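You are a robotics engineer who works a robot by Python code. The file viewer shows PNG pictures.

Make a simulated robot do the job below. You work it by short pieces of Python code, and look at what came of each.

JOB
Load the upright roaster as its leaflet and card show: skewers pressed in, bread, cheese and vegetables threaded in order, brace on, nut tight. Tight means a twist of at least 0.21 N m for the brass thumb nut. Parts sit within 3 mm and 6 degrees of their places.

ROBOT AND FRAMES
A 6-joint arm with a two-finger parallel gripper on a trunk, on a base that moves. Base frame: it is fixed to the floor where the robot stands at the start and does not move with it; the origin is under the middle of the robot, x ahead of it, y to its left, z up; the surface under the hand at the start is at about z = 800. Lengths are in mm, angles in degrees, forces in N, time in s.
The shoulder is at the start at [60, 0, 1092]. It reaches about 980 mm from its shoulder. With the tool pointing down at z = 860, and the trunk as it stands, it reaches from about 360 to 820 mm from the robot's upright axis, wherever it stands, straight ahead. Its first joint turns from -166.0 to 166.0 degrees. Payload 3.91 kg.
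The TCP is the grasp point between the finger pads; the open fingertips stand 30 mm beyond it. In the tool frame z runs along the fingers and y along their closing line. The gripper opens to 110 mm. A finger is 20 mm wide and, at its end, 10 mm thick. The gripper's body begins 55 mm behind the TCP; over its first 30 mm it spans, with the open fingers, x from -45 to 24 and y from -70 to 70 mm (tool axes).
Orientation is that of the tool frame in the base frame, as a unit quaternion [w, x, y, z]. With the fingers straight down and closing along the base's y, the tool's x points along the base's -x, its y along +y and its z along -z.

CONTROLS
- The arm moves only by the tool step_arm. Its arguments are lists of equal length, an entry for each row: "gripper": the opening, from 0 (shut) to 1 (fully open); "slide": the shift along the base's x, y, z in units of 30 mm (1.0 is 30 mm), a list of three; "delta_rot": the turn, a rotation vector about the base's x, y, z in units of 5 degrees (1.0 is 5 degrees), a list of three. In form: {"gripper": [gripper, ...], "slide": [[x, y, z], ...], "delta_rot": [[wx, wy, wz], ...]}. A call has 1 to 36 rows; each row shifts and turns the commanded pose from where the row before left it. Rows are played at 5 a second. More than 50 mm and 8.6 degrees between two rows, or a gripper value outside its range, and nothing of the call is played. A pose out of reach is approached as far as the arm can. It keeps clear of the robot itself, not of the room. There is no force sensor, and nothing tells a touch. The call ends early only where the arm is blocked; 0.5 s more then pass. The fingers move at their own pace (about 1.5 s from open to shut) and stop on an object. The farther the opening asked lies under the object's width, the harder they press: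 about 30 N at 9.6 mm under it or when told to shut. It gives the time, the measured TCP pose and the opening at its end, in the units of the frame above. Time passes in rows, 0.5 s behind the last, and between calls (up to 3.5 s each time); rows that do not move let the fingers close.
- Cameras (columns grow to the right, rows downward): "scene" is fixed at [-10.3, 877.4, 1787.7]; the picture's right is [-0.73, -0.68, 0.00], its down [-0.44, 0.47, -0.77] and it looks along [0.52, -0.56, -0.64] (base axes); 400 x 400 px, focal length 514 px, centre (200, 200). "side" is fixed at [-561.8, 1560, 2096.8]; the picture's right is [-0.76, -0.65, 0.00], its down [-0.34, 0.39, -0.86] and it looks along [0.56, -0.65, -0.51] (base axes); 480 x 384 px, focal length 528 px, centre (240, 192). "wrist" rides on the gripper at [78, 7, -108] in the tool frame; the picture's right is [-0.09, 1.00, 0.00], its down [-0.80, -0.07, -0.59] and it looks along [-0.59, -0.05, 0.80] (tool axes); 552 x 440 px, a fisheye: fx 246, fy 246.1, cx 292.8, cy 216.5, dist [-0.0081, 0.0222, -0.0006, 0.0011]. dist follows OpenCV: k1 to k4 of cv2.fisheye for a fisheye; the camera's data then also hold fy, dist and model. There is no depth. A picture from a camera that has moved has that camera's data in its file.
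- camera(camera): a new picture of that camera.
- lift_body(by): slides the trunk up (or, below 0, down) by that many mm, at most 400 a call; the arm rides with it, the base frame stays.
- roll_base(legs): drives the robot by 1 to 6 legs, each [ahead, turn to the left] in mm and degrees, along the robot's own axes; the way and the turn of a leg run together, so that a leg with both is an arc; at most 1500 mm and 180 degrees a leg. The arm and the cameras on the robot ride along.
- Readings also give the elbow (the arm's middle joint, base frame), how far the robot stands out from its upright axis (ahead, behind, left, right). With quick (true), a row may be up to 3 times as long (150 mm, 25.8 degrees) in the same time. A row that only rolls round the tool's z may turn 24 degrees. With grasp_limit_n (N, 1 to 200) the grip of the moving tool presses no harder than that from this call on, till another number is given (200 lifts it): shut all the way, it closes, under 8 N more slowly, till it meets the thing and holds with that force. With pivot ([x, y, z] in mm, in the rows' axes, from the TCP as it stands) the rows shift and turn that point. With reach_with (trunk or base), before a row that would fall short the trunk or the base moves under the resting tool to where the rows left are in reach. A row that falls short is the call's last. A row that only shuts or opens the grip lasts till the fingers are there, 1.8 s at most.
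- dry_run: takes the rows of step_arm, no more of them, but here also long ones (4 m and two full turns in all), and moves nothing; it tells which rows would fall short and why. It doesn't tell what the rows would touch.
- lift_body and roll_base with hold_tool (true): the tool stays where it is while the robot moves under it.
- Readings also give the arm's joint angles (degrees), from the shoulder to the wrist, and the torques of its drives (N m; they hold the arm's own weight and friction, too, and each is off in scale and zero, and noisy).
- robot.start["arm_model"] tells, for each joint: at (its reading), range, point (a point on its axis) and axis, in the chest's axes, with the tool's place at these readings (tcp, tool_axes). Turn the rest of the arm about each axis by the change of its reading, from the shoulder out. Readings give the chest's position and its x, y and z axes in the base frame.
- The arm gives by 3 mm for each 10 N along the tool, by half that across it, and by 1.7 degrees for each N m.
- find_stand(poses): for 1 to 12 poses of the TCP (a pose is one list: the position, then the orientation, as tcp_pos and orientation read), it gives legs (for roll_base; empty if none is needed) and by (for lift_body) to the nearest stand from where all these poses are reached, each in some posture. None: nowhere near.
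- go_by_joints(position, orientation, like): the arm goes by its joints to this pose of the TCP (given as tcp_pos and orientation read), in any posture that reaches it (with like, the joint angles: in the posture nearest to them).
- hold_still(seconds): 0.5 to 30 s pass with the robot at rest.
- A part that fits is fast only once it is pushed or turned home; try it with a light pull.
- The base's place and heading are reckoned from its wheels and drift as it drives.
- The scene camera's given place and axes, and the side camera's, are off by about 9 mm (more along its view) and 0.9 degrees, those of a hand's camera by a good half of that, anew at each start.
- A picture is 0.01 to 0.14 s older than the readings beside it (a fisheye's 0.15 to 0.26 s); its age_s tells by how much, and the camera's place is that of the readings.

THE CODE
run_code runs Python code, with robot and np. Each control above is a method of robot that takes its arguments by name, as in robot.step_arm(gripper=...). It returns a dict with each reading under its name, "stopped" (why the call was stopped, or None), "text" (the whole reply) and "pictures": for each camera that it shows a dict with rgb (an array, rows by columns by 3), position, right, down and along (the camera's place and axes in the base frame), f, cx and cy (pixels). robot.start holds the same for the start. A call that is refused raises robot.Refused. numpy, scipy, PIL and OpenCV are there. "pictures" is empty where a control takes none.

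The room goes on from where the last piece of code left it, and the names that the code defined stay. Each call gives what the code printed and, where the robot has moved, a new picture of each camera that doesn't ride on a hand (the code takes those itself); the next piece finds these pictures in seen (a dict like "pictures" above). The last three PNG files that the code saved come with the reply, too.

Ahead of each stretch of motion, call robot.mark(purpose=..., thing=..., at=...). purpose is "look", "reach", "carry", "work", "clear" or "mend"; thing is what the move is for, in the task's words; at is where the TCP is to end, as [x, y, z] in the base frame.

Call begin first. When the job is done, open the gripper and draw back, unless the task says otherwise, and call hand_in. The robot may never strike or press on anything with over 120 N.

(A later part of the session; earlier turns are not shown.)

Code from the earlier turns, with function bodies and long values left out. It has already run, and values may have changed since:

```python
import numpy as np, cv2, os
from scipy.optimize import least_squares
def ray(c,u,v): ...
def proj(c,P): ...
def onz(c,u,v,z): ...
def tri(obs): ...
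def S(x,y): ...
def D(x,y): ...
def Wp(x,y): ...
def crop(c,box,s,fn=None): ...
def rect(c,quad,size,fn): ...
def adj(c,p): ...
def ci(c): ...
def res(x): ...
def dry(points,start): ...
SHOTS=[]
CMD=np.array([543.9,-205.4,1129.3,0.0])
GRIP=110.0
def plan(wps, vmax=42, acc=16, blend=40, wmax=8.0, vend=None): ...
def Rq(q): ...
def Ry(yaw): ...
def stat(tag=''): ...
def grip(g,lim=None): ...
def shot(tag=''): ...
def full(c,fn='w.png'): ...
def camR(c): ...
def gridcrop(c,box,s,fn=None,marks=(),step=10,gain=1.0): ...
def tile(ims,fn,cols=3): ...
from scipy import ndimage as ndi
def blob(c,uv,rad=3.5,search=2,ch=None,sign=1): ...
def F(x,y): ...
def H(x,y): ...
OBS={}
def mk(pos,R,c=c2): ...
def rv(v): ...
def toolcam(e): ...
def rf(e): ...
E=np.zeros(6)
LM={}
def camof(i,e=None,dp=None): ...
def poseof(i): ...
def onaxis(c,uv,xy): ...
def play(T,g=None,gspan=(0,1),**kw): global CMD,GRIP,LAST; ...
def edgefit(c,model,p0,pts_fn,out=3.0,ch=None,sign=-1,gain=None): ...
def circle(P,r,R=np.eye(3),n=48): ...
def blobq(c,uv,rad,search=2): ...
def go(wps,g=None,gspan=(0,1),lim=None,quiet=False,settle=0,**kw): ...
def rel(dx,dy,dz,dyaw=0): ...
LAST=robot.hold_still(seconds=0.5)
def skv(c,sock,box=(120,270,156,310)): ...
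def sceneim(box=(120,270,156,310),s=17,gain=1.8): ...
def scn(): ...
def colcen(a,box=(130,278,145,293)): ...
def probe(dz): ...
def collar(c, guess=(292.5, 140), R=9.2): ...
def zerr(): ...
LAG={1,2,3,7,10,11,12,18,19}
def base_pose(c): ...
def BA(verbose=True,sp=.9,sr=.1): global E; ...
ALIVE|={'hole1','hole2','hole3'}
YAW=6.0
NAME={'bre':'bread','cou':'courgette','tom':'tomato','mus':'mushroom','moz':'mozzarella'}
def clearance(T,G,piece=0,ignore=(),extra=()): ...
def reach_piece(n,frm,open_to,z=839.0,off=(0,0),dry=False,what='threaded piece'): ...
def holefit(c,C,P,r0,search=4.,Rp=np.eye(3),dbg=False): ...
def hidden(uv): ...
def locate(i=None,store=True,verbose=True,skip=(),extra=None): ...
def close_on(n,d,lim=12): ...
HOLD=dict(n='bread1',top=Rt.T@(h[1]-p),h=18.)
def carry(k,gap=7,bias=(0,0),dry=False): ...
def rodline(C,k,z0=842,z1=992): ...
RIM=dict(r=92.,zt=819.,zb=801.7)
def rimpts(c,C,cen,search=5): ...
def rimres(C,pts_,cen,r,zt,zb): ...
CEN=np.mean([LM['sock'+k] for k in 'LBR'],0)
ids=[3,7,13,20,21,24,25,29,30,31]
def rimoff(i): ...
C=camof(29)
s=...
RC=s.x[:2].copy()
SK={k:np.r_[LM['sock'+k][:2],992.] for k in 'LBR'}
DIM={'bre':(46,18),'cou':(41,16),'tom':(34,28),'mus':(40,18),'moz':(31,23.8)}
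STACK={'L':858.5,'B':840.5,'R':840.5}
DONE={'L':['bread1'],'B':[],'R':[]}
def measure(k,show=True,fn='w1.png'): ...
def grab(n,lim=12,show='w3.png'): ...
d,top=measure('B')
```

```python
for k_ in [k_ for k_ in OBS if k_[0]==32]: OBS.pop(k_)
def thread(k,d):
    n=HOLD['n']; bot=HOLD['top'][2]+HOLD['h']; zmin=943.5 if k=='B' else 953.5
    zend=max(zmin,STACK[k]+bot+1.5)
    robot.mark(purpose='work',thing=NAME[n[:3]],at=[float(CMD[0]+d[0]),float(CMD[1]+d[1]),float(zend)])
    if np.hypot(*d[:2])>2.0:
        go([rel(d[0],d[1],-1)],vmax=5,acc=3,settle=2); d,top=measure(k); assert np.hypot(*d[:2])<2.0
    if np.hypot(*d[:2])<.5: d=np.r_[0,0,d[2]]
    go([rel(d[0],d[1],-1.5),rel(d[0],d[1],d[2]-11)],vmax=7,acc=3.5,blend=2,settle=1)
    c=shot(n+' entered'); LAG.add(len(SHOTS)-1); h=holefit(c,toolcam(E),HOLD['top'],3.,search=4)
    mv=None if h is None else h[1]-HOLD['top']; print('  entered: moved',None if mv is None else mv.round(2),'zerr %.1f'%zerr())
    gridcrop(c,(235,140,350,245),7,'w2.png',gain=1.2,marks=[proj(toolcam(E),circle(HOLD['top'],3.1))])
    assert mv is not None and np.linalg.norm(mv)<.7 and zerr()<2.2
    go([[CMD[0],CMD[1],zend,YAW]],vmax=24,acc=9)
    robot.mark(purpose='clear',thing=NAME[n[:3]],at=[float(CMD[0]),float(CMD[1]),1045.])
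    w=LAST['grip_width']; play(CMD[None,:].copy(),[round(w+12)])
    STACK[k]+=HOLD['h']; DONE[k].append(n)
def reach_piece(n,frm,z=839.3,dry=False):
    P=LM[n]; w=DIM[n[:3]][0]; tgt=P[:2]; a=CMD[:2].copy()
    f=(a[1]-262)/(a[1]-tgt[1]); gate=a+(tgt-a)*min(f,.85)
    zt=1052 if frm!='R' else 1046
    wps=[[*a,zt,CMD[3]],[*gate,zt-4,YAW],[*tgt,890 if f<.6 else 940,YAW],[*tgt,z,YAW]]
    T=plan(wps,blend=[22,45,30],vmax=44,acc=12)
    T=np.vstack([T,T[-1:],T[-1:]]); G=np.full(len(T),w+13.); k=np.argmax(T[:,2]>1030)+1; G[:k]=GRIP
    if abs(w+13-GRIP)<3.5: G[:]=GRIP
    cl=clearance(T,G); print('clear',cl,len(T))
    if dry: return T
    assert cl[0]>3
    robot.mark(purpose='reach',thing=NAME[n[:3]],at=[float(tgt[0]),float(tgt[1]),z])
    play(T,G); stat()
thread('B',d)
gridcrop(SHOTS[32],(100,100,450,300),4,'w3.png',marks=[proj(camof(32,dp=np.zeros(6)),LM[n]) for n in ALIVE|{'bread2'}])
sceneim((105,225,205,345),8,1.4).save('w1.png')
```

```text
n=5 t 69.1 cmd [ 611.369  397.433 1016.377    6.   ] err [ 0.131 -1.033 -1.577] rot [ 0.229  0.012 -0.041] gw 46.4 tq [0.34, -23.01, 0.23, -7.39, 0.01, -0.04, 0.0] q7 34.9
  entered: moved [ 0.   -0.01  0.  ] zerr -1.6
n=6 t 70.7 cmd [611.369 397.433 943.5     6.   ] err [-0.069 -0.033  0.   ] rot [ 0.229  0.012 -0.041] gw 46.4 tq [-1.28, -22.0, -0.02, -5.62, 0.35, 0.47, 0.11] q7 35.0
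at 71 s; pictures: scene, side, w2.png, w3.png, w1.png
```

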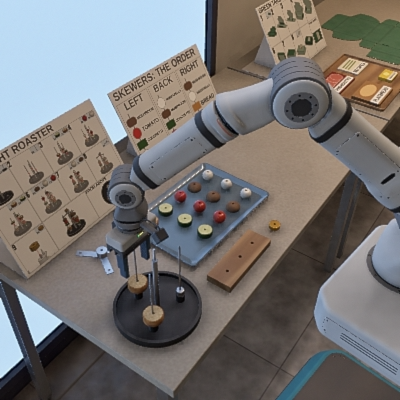

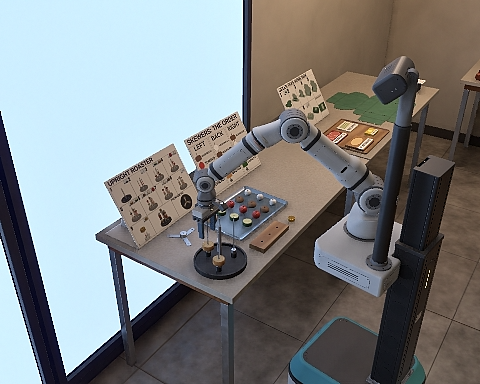

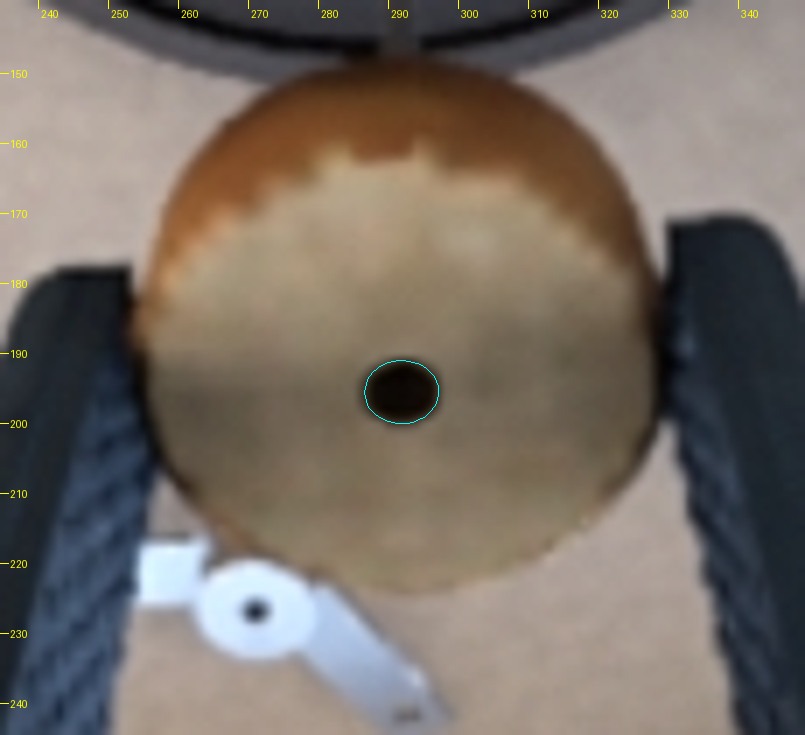

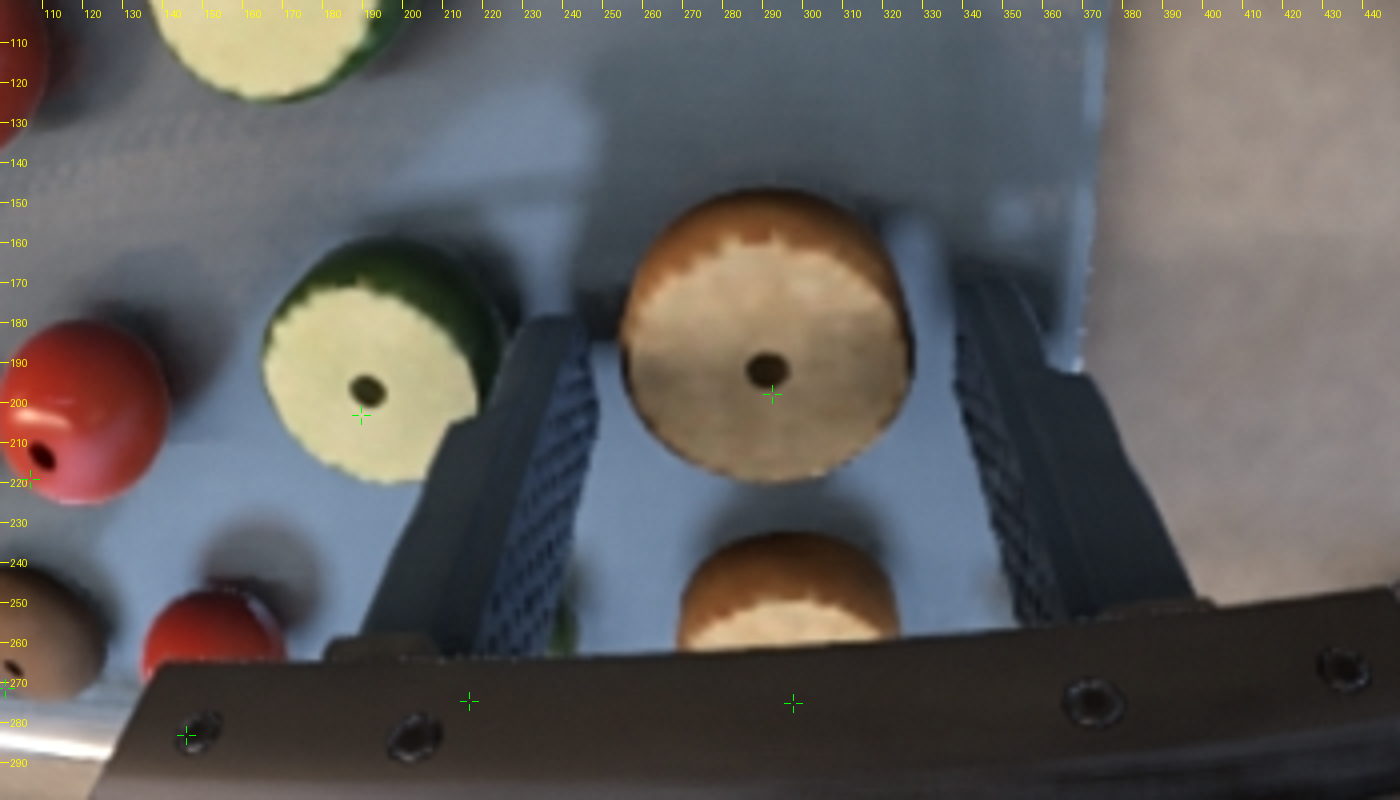

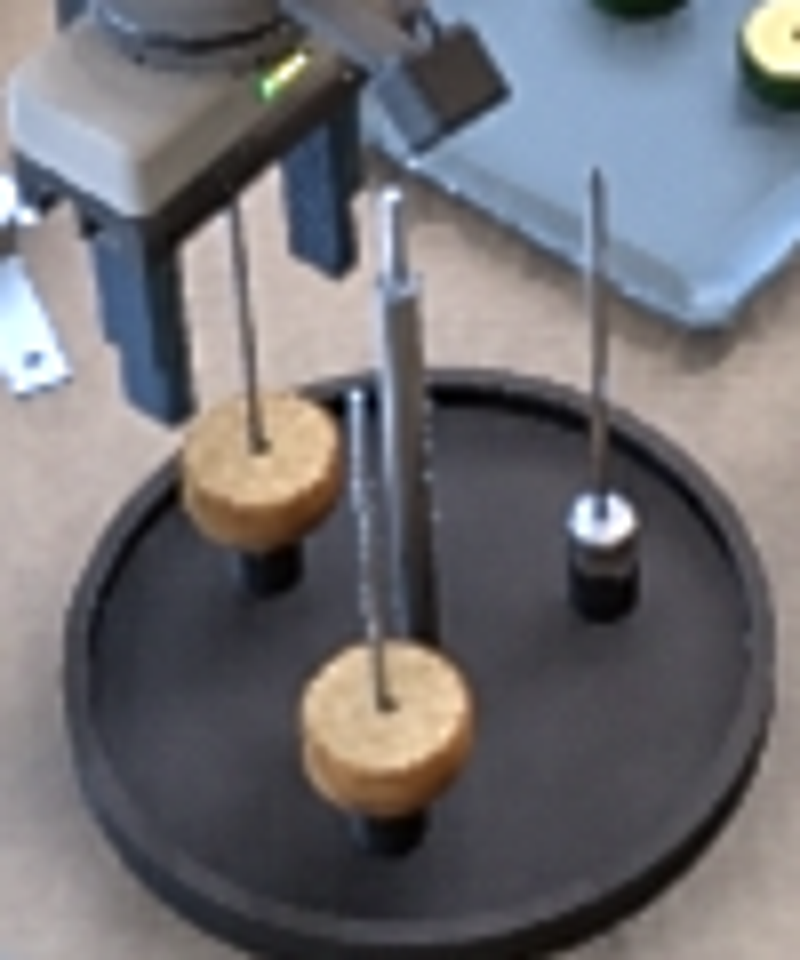

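```python
reach_piece('cour1','B'); grab('cour1'); carry('R'); d,top=measure('R')
```

```text
clear (0.0, 'B', 'fing', array([611., 397., 944.,   6.])) 17
Traceback (most recent call last):
  File "code51", line 2, in <module>
    reach_piece('cour1','B'); grab('cour1'); carry('R'); d,top=measure('R')
    ~~~~~~~~~~~^^^^^^^^^^^^^
  File "code50", line 29, in reach_piece
    assert cl[0]>3
           ^^^^^^^
AssertionError
at 71 s; pictures: none, as the robot has not moved
```

```python
def clearance(T,G,piece=0,ignore=(),extra=()):
    rods=[(k,SK[k],2.) for k in SK if k not in ignore]+([('post',LM['posttop'],6.2)] if 'post' not in ignore else [])+list(extra)
    G=np.broadcast_to(G,(len(T),)); TT=np.vstack([CMD,T]); best=(1e9,)
    for j,(a,b) in enumerate(zip(TT[:-1],TT[1:])):
        gw=max(G[j],G[max(j-1,0)]); g0=min(G[j],G[max(j-1,0)])
        boxes=[('fing',(-10,10),(g0/2,gw/2+11),30),('fing2',(-11,11),(g0/2,gw/2+23),10),('body',(-45,24),(0,72),-55),('cam',(24,102),(0,36),-82)]
        if piece: boxes.append(('piece',(-piece/2,piece/2),(0,piece/2),35))
        for t in np.linspace(a,b,6):
            R=Ry(t[3])
            for k,P,r_ in rods:
                q_=R.T@(P-t[:3]); q_[1]=abs(q_[1])
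                for n,bx,by,bz in boxes:
                    dx=max(bx[0]-q_[0],q_[0]-bx[1],0); dy=max(by[0]-q_[1],q_[1]-by[1],0); dz=max(q_[2]-bz,0)
                    d=np.hypot(max(np.hypot(dx,dy)-r_,0),dz)
                    if d<best[0]: best=(float(round(d,1)),k,n,t.round(0))
    return best
reach_piece('cour1','B'); grab('cour1'); carry('R'); d,top=measure('R')
```

```text
clear (6.5, 'B', 'body', array([611., 397., 944.,   6.])) 17
 t 75.2 cmd [634.634 128.861 839.3     6.   ] err [ 1.166  0.139 -1.3  ] rot [0.114 0.006 0.074] gw 54.6 tq [0.51, -21.64, 0.11, -4.17, 0.04, 0.1, 0.11] q7 9.0
loc 36 at cour1 n 5 rms 0.10 dp [-0.29 -0.51 -1.21 -0.02  0.01  0.04] pose [635.35 128.86 837.28] -cmd [ 0.72 -0.   -2.02] rot [-0.01  0.1   0.07]
  piece in tool [ 0.61  0.11 16.35] True
closed t 76.7 cmd [634.634 128.861 839.3     6.   ] err [ 0.866 -0.361 -1.7  ] rot [0.114 0.006 0.074] gw 40.8 tq [1.03, -21.83, -0.07, -4.44, -0.01, 0.02, 0.08] q7 8.9
loc 37 cour1 held n 4 rms 0.09 dp [ 0.15  0.73 -0.49  0.    0.02  0.01] pose [635.65 129.   838.04] -cmd [ 1.02  0.14 -1.26] rot [0.01 0.07 0.08]
  held [ 0.55 -0.11 17.1 ] r 3.11 shift on tray [ 0.46 -0.03  0.  ] gw 40.8
clear (5.1, 'R', 'piece', array([ 530.,  337., 1032.,    6.])) 14
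 t 79.6 cmd [ 529.735  336.69  1032.102    6.   ] err [-1.735 -1.49   0.498] rot [0.114 0.006 0.074] gw 40.8 tq [1.06, -18.59, 0.17, -6.71, 0.03, 0.07, 0.1] q7 35.7
loc 38 cour1 over R n 15 rms 0.10 dp [ 1.14 -0.16 -0.26 -0.03 -0.01 -0.04] pose [ 529.61  335.6  1032.17] -cmd [-0.12 -1.09  0.07] rot [0.   0.11 0.06]
  hole in tool [ 0.55 -0.09 17.1 ] moved [-0.    0.02  0.  ] rim [0.02 0.1 ] 41 d [ 0.2   1.16 -7.07]
at 80 s; pictures: scene, side, w3.png, w1.png
```

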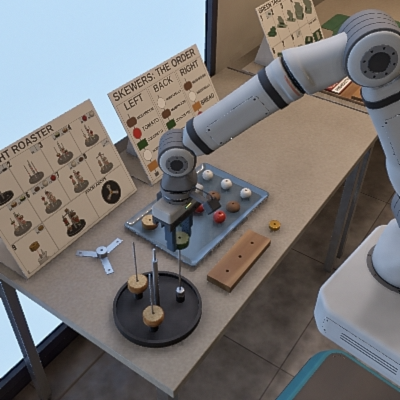

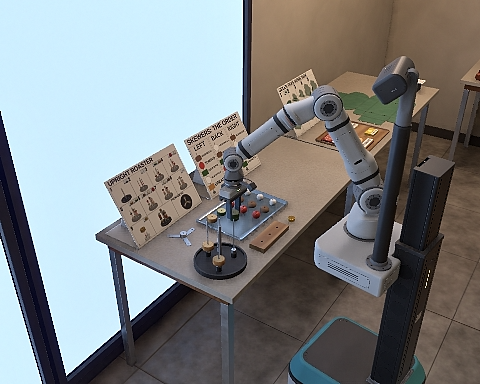

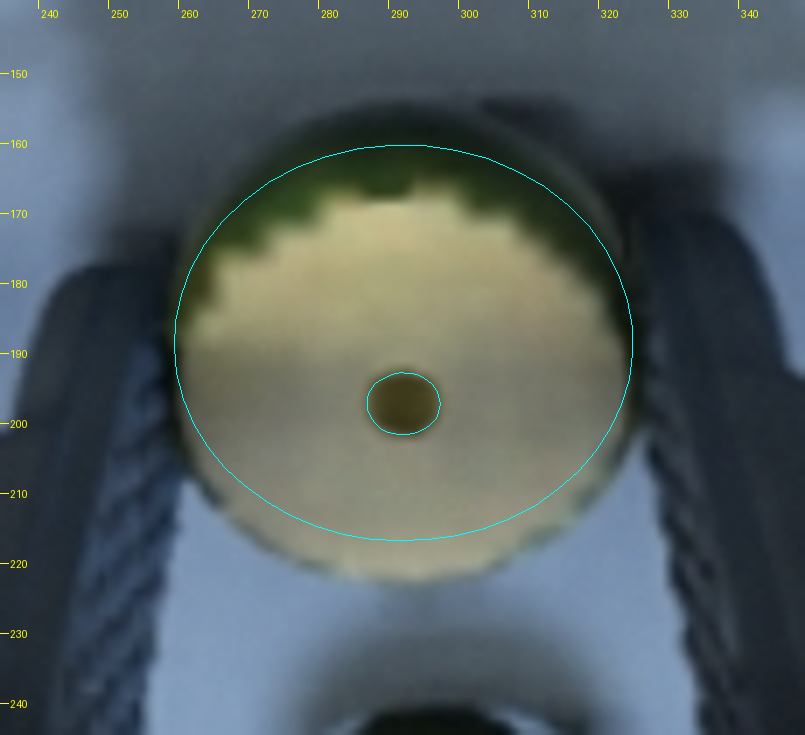

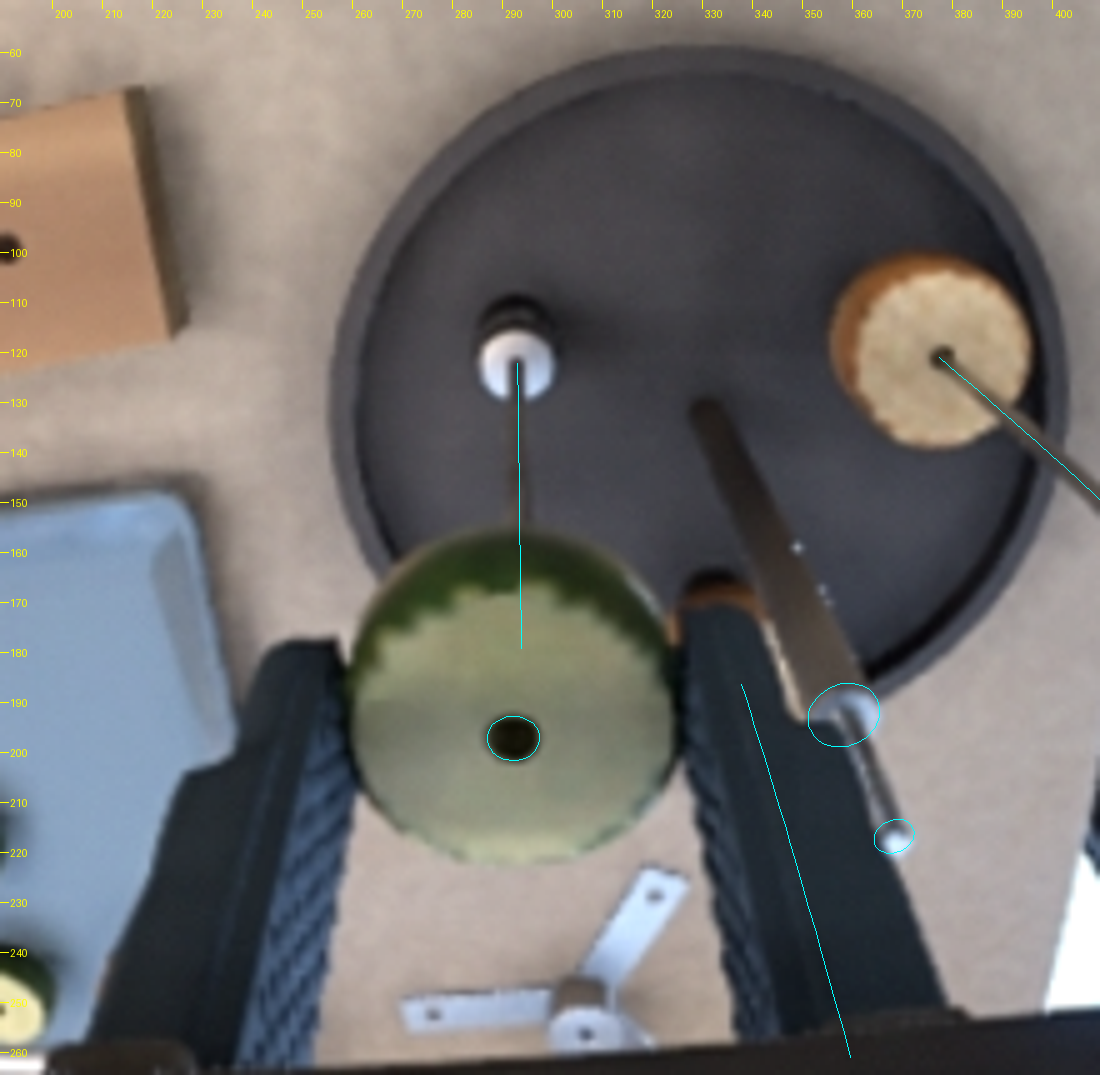

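```python
thread('R',d)
reach_piece('moz3','R',z=839.5); grab('moz3')
sceneim((105,225,205,345),8,1.4).save('w1.png')
```

```text
n=6 t 81.1 cmd [ 529.935  337.854 1014.03     6.   ] err [ 0.165 -0.454 -0.03 ] rot [0.114 0.006 0.074] gw 40.8 tq [0.13, -17.58, 0.12, -7.09, 0.04, -0.16, 0.07] q7 35.9
  entered: moved [ 0.01 -0.02  0.  ] zerr -0.0
n=5 t 82.6 cmd [529.935 337.854 953.5     6.   ] err [-1.035 -0.654 -1.   ] rot [-0.12   0.108  0.074] gw 40.8 tq [0.88, -19.31, -0.1, -6.25, 0.09, -0.07, 0.08] q7 35.9
clear (5.6, 'post', 'body', array([530., 338., 954.,   6.])) 20
 t 87.4 cmd [789.549 -58.266 839.5     6.   ] err [-0.849 -0.834  0.   ] rot [0.    0.    0.188] gw 43.9 tq [0.71, -26.17, 0.14, -6.18, -0.03, -0.03, 0.12] q7 -11.5
loc 40 at moz3 n 7 rms 0.24 dp [-0.83 -1.16 -1.01  0.01  0.03 -0.07] pose [787.88 -59.95 838.37] -cmd [-1.67 -1.68 -1.13] rot [0.02 0.04 0.12]
  piece in tool [-2.03  1.52  9.7 ] True
closed t 88.6 cmd [789.391 -56.758 839.5     6.   ] err [-1.191 -1.442 -0.7  ] rot [0.108 0.12  0.188] gw 31.3 tq [0.81, -26.42, 0.15, -6.46, 0.0, -0.03, 0.09] q7 -11.5
loc 41 moz3 held n 6 rms 0.27 dp [ 0.89 -0.   -0.36 -0.08 -0.02 -0.03] pose [788.45 -57.96 838.79] -cmd [-0.94 -1.2  -0.71] rot [0.02 0.12 0.16]
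  held [-2.37 -0.08 10.12] r 2.97 shift on tray [1.25 0.48 0.  ] gw 31.3
at 89 s; pictures: scene, side, w2.png, w3.png, w1.png
```

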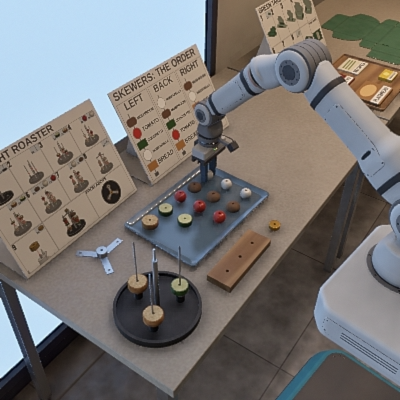

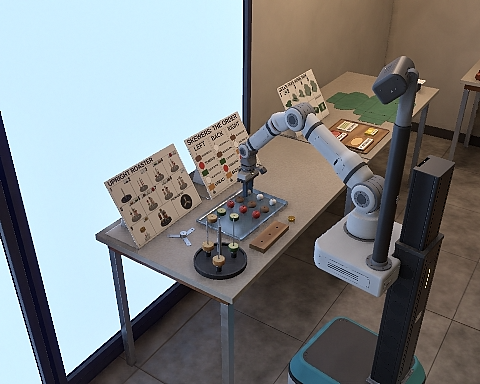

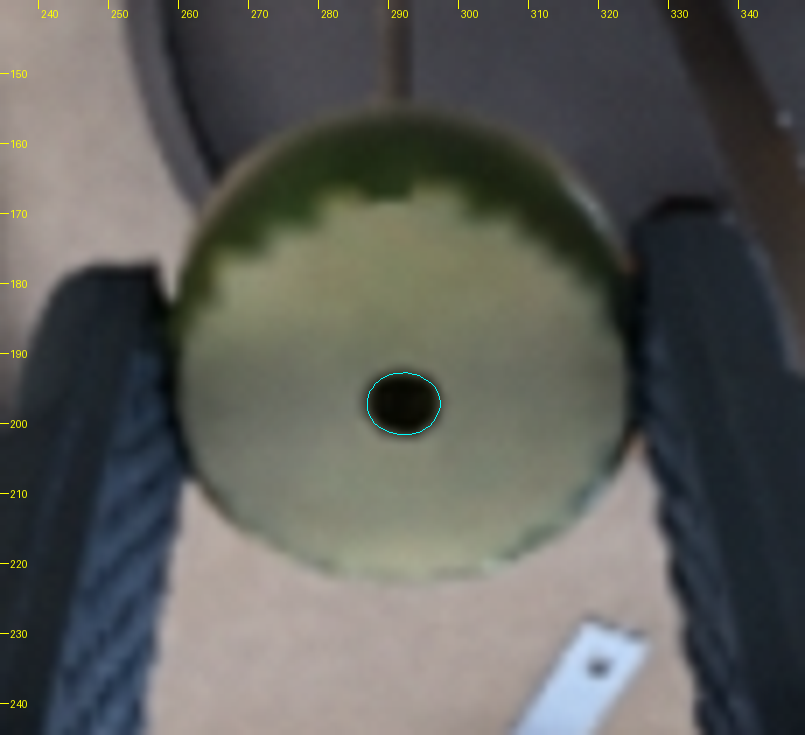

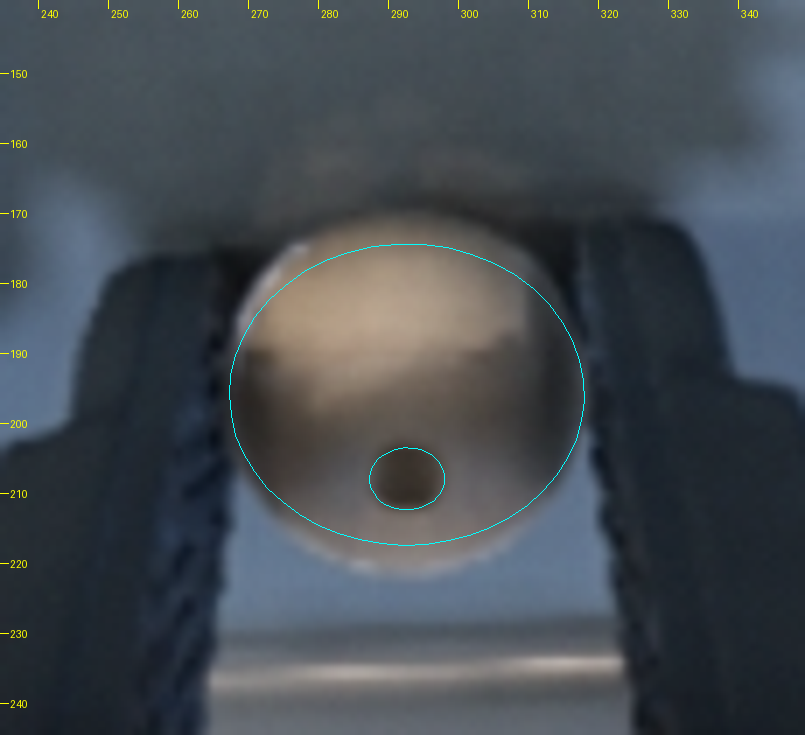

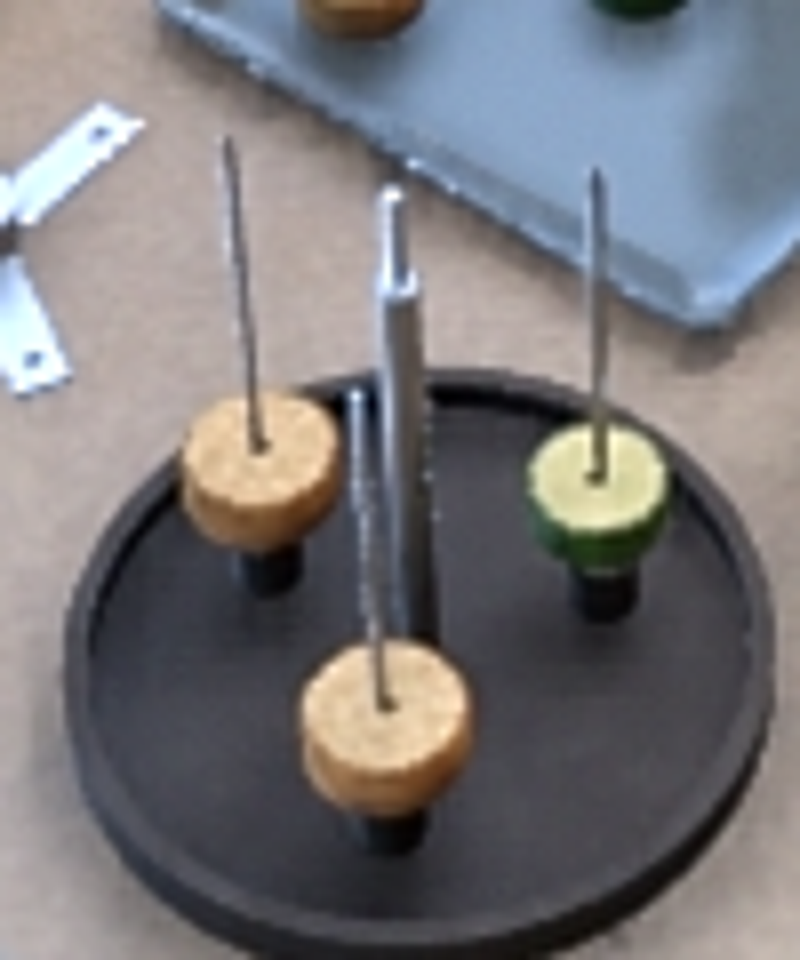

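```python
carry('L'); d,top=measure('L')
```

```text
clear (5.9, 'L', 'piece', array([ 515.,  436., 1033.,    6.])) 21
 t 92.9 cmd [ 514.504  436.175 1032.922    6.   ] err [ 0.696 -0.275 -0.522] rot [0.114 0.006 0.188] gw 31.3 tq [0.67, -20.95, 0.26, -7.75, 0.01, 0.05, 0.05] q7 44.2
loc 42 moz3 over L n 15 rms 0.10 dp [-0.1   0.5   0.57 -0.03 -0.    0.01] pose [ 515.06  435.88 1033.51] -cmd [ 0.55 -0.3   0.59] rot [0.01 0.05 0.17]
  hole in tool [-2.24 -0.1  10.12] moved [ 0.13 -0.02  0.  ] rim [-0.09 -0.12] 28 d [-0.48  0.19 -7.59]
at 93 s; pictures: scene, side, w1.png
```

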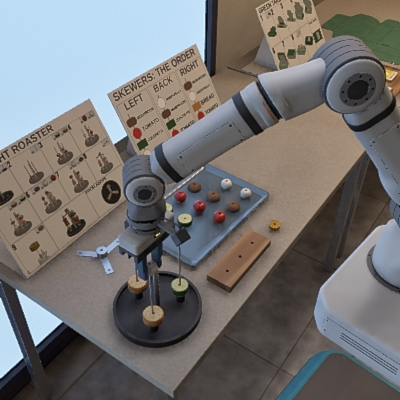

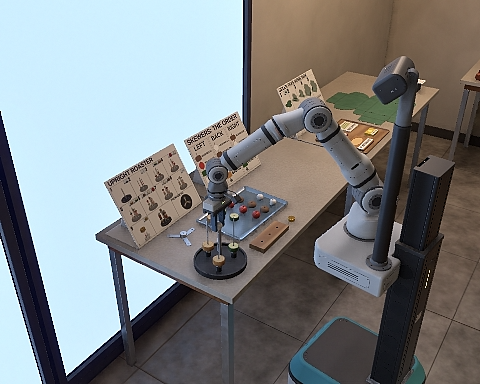

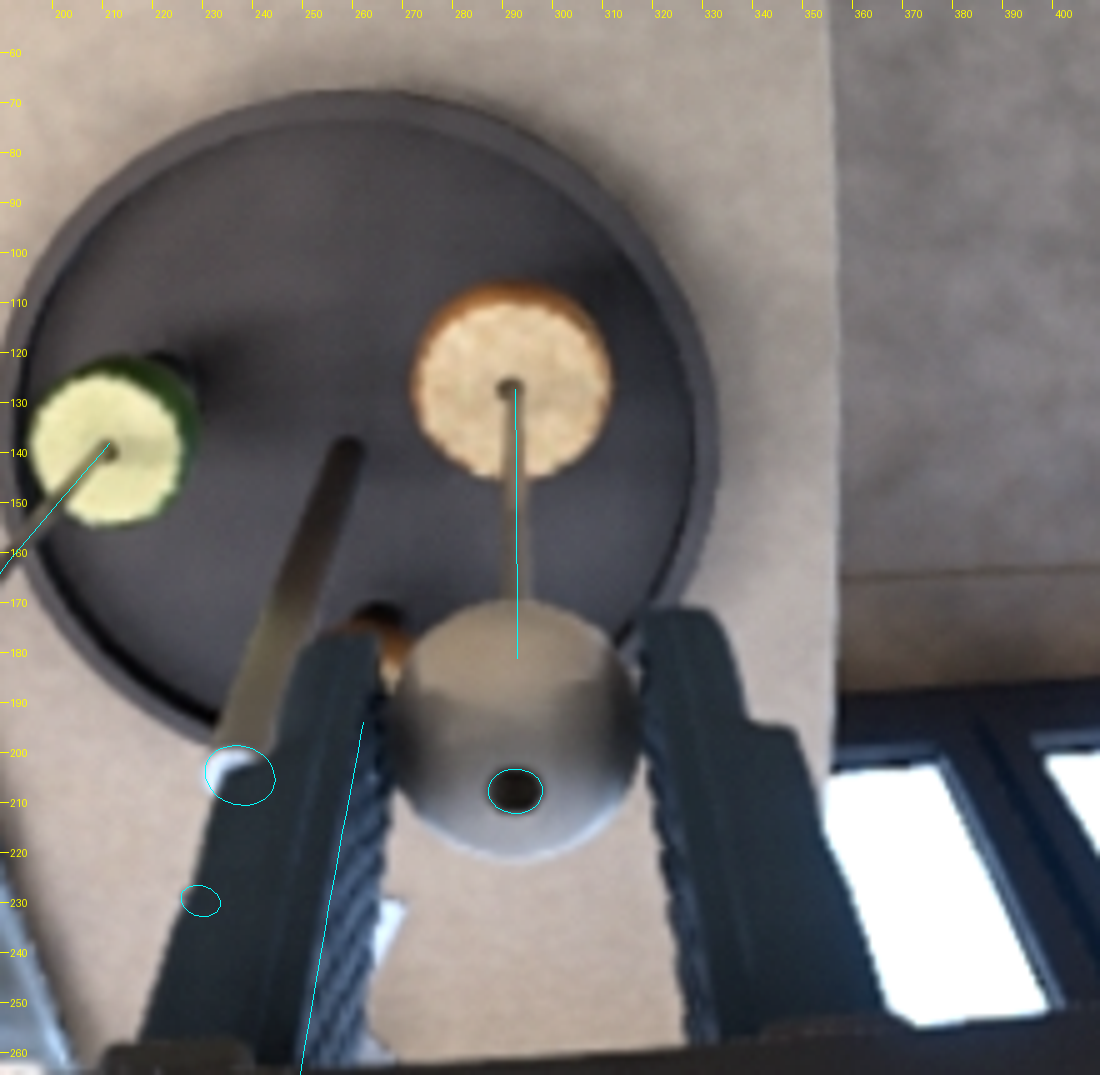

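```python
thread('L',d)
reach_piece('tom3','L',z=840); grab('tom3'); carry('B'); d,top=measure('B')
```

```text
n=6 t 94.2 cmd [ 514.025  436.366 1014.337    6.   ] err [-0.125 -2.966 -0.537] rot [-0.006  0.114  0.188] gw 31.3 tq [0.21, -21.46, 0.05, -7.2, 0.01, 0.0, 0.16] q7 44.2
  entered: moved [ 0.13 -0.05  0.  ] zerr -0.5
n=5 t 95.7 cmd [514.025 436.366 953.5     6.   ] err [-0.325 -0.266 -1.2  ] rot [0.114 0.006 0.188] gw 31.3 tq [-0.54, -21.81, 0.08, -5.87, 0.1, 0.33, 0.15] q7 44.3
clear (5.6, 'post', 'body', array([514., 436., 954.,   6.])) 20
 t 100.8 cmd [779.502  73.699 840.      6.   ] err [ 0.598 -0.799  0.4  ] rot [ 0.12  -0.108  0.188] gw 47.6 tq [1.02, -26.29, -0.19, -6.12, -0.04, 0.02, 0.12] q7 0.4
loc 44 at tom3 n 8 rms 0.19 dp [ 0.45 -0.14 -1.82  0.02 -0.04 -0.04] pose [780.4   73.21 838.73] -cmd [ 0.9  -0.49 -1.27] rot [ 0.09 -0.09  0.13]
  piece in tool [0.9  0.41 5.82] True
closed t 102.3 cmd [779.502  73.699 840.      6.   ] err [ 0.198 -0.699  0.8  ] rot [ 0.12  -0.108  0.188] gw 33.6 tq [0.32, -24.81, -0.31, -6.31, 0.15, 0.15, 0.01] q7 0.4
loc 45 tom3 held n 7 rms 0.17 dp [ 0.78 -0.98 -1.23  0.03 -0.04 -0.04] pose [780.29  72.46 839.68] -cmd [ 0.79 -1.23 -0.32] rot [ 0.08 -0.1   0.13]
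  held [ 1.25 -0.07  6.77] r 3.12 shift on tray [-0.43 -1.43  0.  ] gw 33.6
clear (6.8, 'B', 'piece', array([ 610.,  397., 1034.,    6.])) 16
 t 105.6 cmd [ 610.315  397.288 1033.768    6.   ] err [-1.315  1.112 -2.568] rot [ 0.12  -0.108  0.188] gw 33.6 tq [1.1, -22.87, -0.15, -7.47, 0.05, 0.04, 0.05] q7 34.9
loc 46 tom3 over B n 13 rms 0.12 dp [ 1.22 -1.19  0.24 -0.02  0.   -0.  ] pose [ 610.26  397.23 1032.98] -cmd [-0.05 -0.06 -0.79] rot [ 0.09 -0.07  0.17]
  hole in tool [ 1.21 -0.08  6.77] moved [-0.04 -0.01  0.  ] rim [-0.03 -0.  ] 69 d [-0.07  0.01 -6.21]
at 106 s; pictures: scene, side, w2.png, w3.png, w1.png
```

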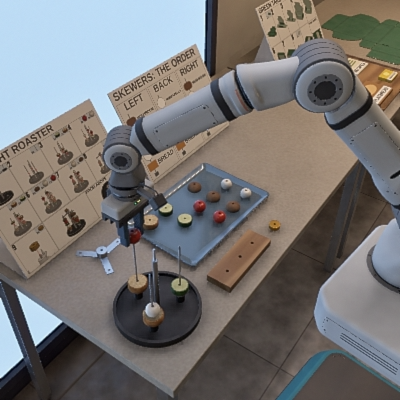

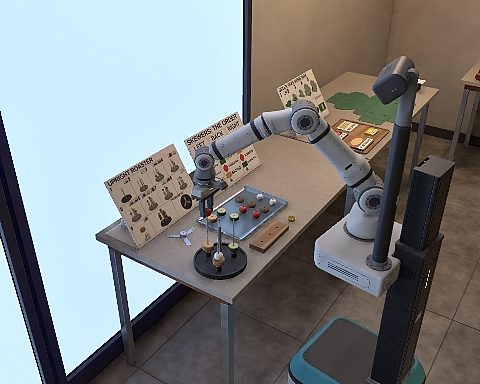

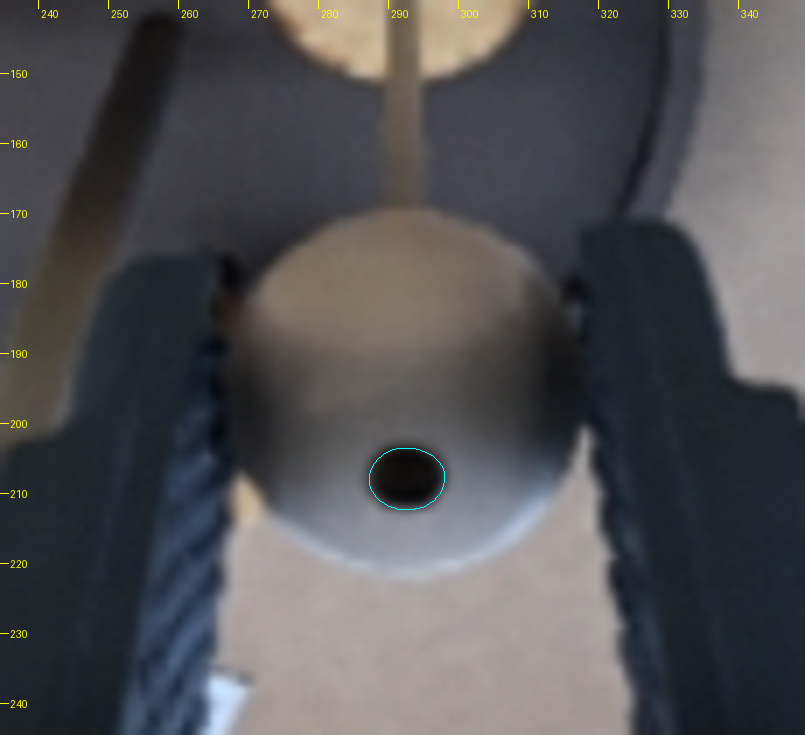

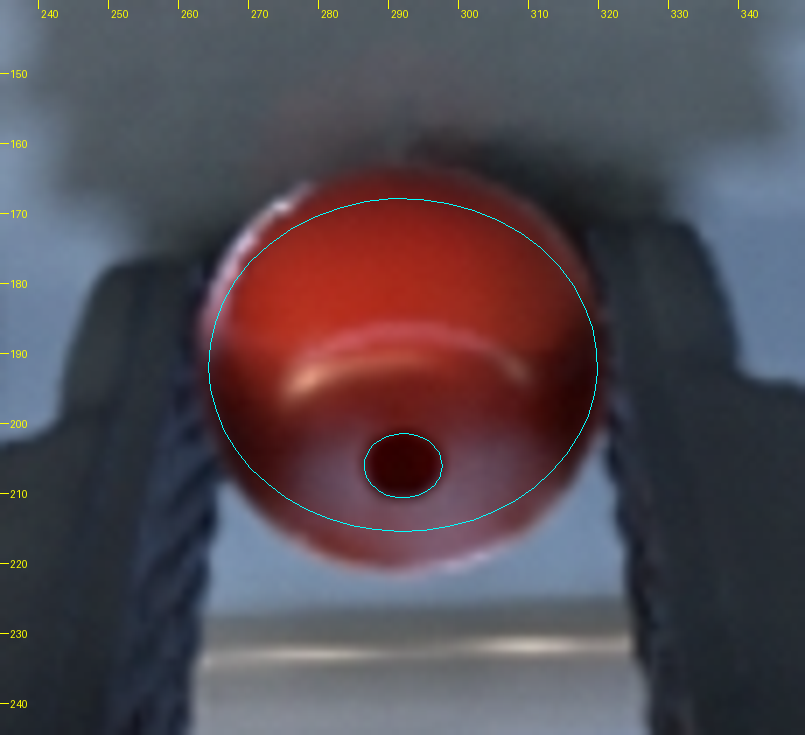

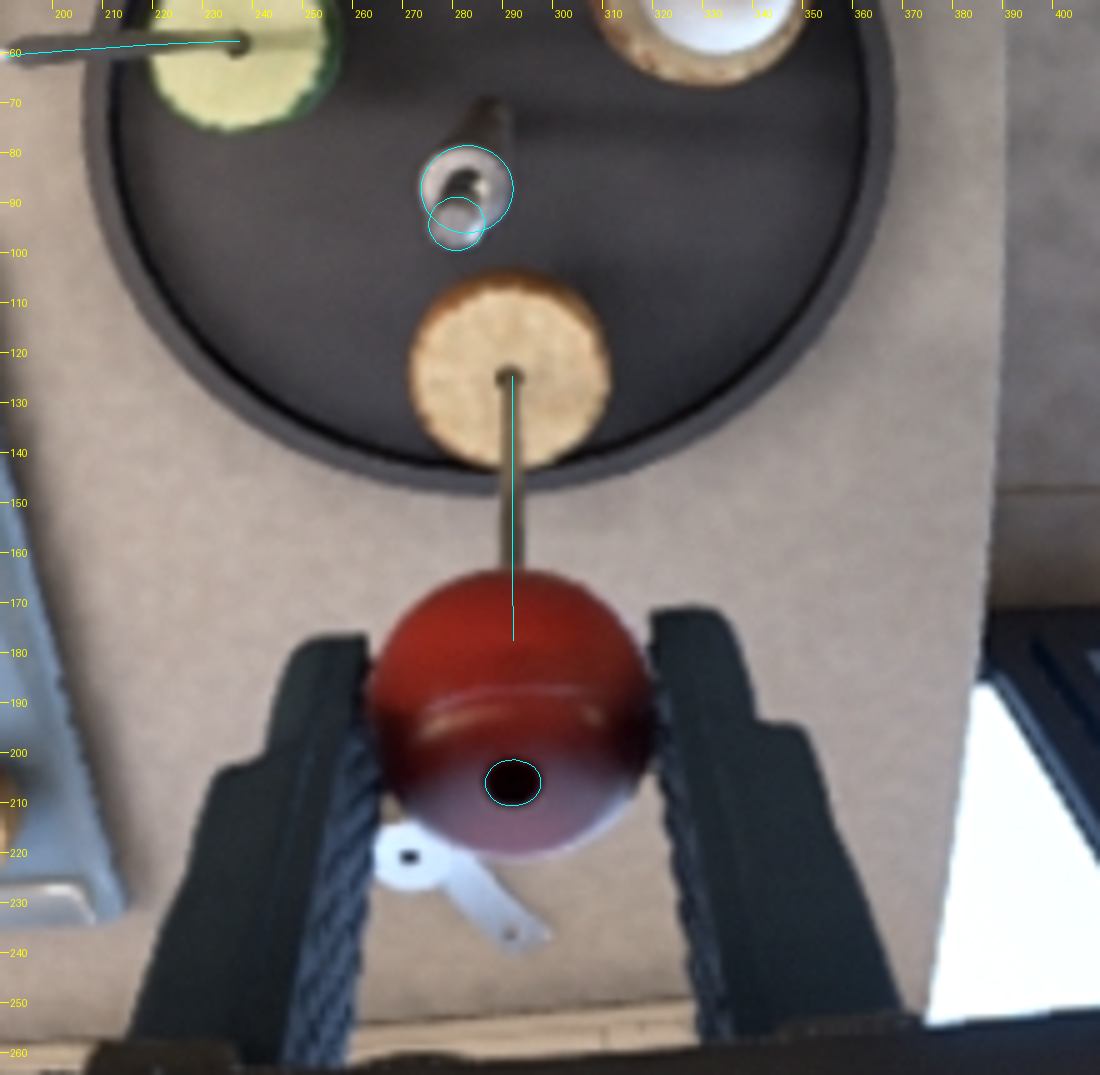

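```python
thread('B',d)
reach_piece('tom2','B',z=840); grab('tom2'); carry('R'); d,top=measure('R')
```

```text
n=6 t 107.0 cmd [ 610.315  397.288 1016.56     6.   ] err [ 0.285  0.212 -1.46 ] rot [ 0.12  -0.108  0.188] gw 33.6 tq [0.58, -22.53, -0.15, -8.03, -0.07, 0.02, 0.13] q7 34.9
  entered: moved [-0.04  0.01  0.  ] zerr -1.5
n=6 t 108.6 cmd [610.315 397.288 943.5     6.   ] err [-1.315 -0.088 -1.3  ] rot [ 0.12  -0.108  0.188] gw 33.6 tq [0.43, -23.12, 0.11, -7.43, 0.11, -0.08, 0.11] q7 34.9
clear (6.5, 'B', 'body', array([610., 397., 944.,   6.])) 18
 t 113.1 cmd [709.61   68.242 840.      6.   ] err [-0.91  -0.342 -0.   ] rot [0.114 0.006 0.188] gw 45.5 tq [-0.04, -23.51, -0.06, -5.12, -0.03, -0.03, 0.14] q7 0.6
loc 48 at tom2 n 7 rms 0.17 dp [ 0.65 -0.21 -0.71  0.04  0.02 -0.03] pose [708.78  67.61 839.66] -cmd [-0.83 -0.64 -0.34] rot [0.1  0.01 0.16]
  piece in tool [-0.86  0.63  6.75] True
closed t 114.3 cmd [709.61   68.242 840.      6.   ] err [-0.41  -0.242  0.5  ] rot [0.114 0.006 0.188] gw 34.6 tq [0.49, -22.99, 0.02, -5.51, 0.1, 0.07, 0.13] q7 0.6
loc 49 tom2 held n 6 rms 0.15 dp [ 0.18 -0.7  -0.94  0.01  0.01 -0.  ] pose [708.95  68.1  840.21] -cmd [-0.66 -0.14  0.21] rot [0.1  0.05 0.18]
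  held [-0.71 -0.09  7.3 ] r 3.10 shift on tray [ 0.06 -0.14  0.  ] gw 34.6
clear (7.3, 'R', 'piece', array([ 528.,  337., 1034.,    6.])) 15
 t 117.4 cmd [ 528.477  336.537 1034.297    6.   ] err [-1.977  0.963  0.103] rot [0.114 0.006 0.188] gw 34.6 tq [0.09, -17.46, 0.14, -6.91, 0.01, -0.05, 0.12] q7 35.9
loc 50 tom2 over R n 12 rms 0.08 dp [ 0.17 -0.26  0.63 -0.03 -0.03  0.03] pose [ 526.96  336.85 1035.56] -cmd [-1.52  0.31  1.26] rot [0.07 0.06 0.17]
  hole in tool [-0.76  0.05  7.3 ] moved [-0.05  0.14  0.  ] rim [0.09 0.16] 40 d [ 1.61 -0.34 -8.26]
at 117 s; pictures: scene, side, w2.png, w3.png, w1.png
```

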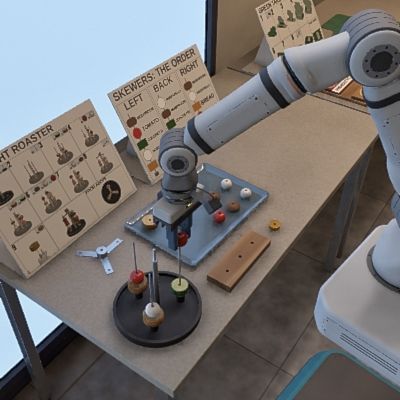

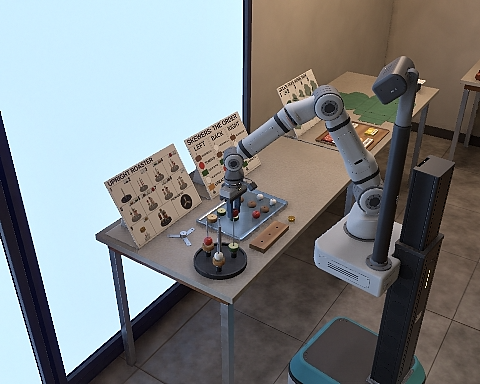

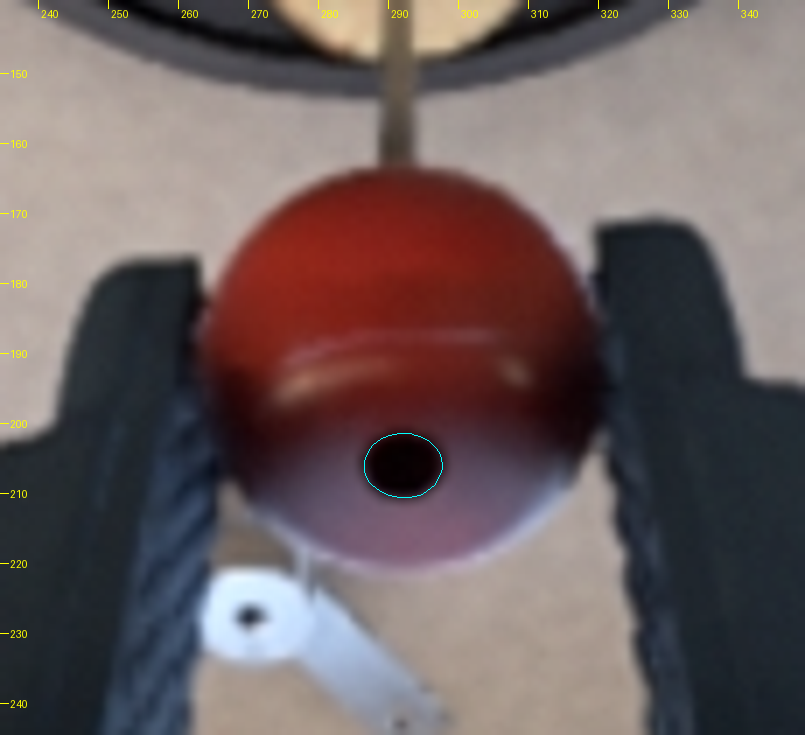

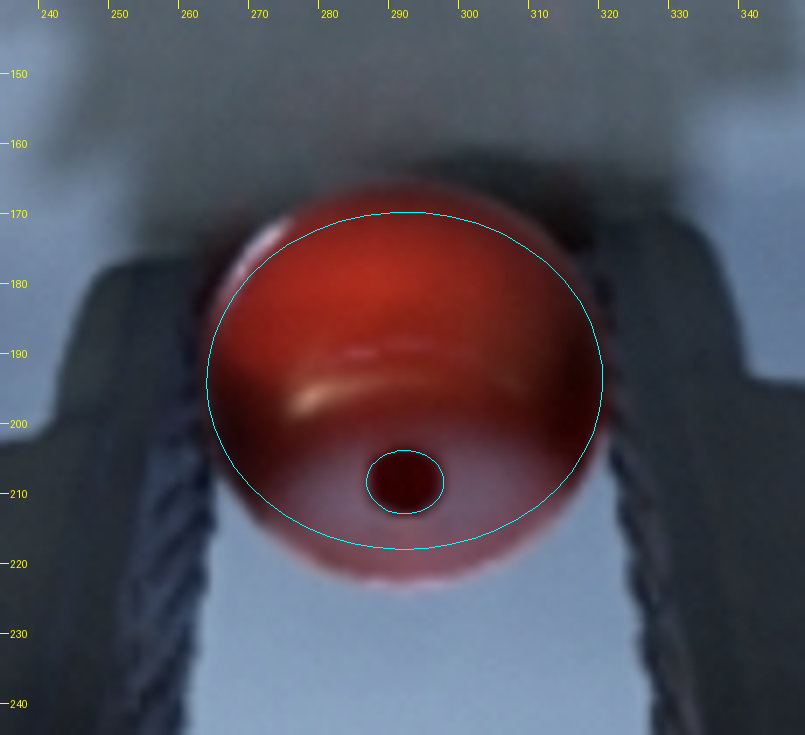

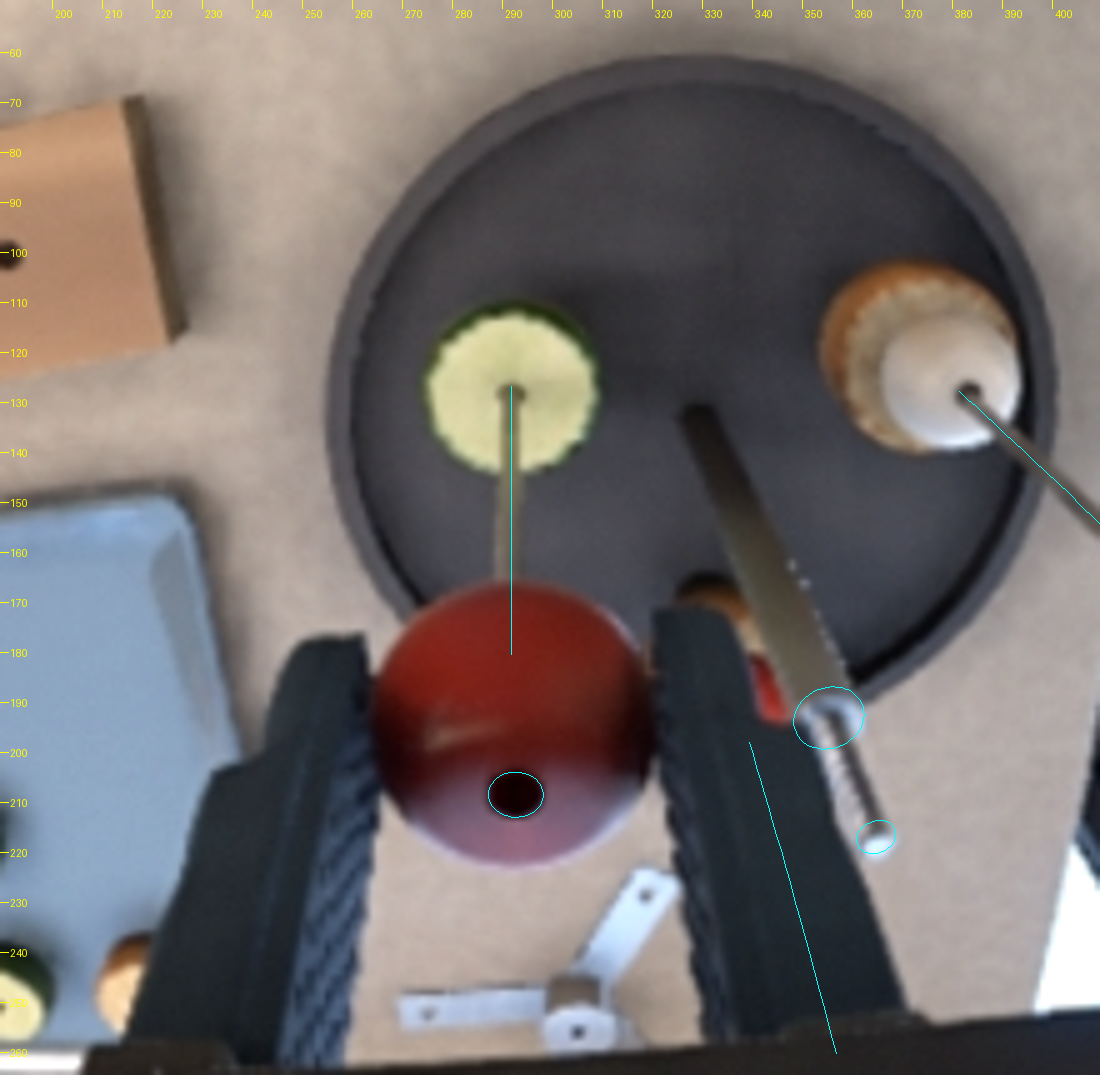

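```python
thread('R',d)
reach_piece('cour3','R'); grab('cour3'); carry('L'); d,top=measure('L')
```

```text
n=6 t 118.7 cmd [ 530.088  336.199 1015.034    6.   ] err [-0.188 -1.199 -0.234] rot [0.114 0.006 0.188] gw 34.6 tq [0.9, -18.49, -0.22, -6.58, 0.04, -0.06, 0.0] q7 35.6
  entered: moved [-0.06  0.12  0.  ] zerr -0.2
n=5 t 120.0 cmd [530.088 336.199 953.5     6.   ] err [-1.688  1.001  0.4  ] rot [0.108 0.12  0.188] gw 34.6 tq [1.32, -19.8, -0.16, -6.42, -0.1, -0.3, 0.01] q7 35.6
clear (5.6, 'post', 'body', array([530., 336., 954.,   6.])) 17
 t 124.3 cmd [774.6   139.366 839.3     6.   ] err [-0.4    1.734 -0.2  ] rot [0.114 0.006 0.188] gw 54.5 tq [0.22, -26.41, -0.29, -6.2, -0.04, -0.03, 0.13] q7 6.4
loc 52 at cour3 n 5 rms 0.14 dp [ 0.2  -1.43 -0.75  0.02 -0.   -0.05] pose [774.87 140.13 838.64] -cmd [ 0.27  0.77 -0.66] rot [0.07 0.01 0.15]
  piece in tool [ 0.34 -0.77 17.82] True
closed t 126.3 cmd [774.68  138.604 839.3     6.   ] err [ 1.12   0.296 -0.4  ] rot [0.    0.    0.188] gw 42.4 tq [0.56, -25.71, 0.2, -6.42, 0.03, 0.01, 0.07] q7 6.2
loc 53 cour3 held n 4 rms 0.15 dp [ 0.17 -0.92 -0.87  0.02 -0.02 -0.07] pose [775.11 138.48 838.75] -cmd [ 0.42 -0.13 -0.55] rot [0.05 0.04 0.14]
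  held [ 0.22 -0.1  17.94] r 3.15 shift on tray [ 0.28 -0.99  0.  ] gw 42.4
clear (5.9, 'L', 'piece', array([ 517.,  436., 1033.,    6.])) 18
 t 130.0 cmd [ 517.08   436.465 1032.943    6.   ] err [-0.48  -0.365  1.057] rot [0.114 0.006 0.188] gw 42.4 tq [0.86, -21.17, 0.16, -7.35, 0.05, 0.06, 0.06] q7 44.0
loc 54 cour3 over L n 12 rms 0.14 dp [ 0.78  0.2  -0.26  0.01  0.    0.03] pose [ 516.71  436.32 1034.19] -cmd [-0.37 -0.14  1.25] rot [0.12 0.04 0.2 ]
  hole in tool [ 0.23 -0.09 17.94] moved [0.01 0.   0.  ] rim [ 0.17 -0.08] 39 d [ 0.57 -0.01 -8.25]
at 130 s; pictures: scene, side, w2.png, w3.png, w1.png
```

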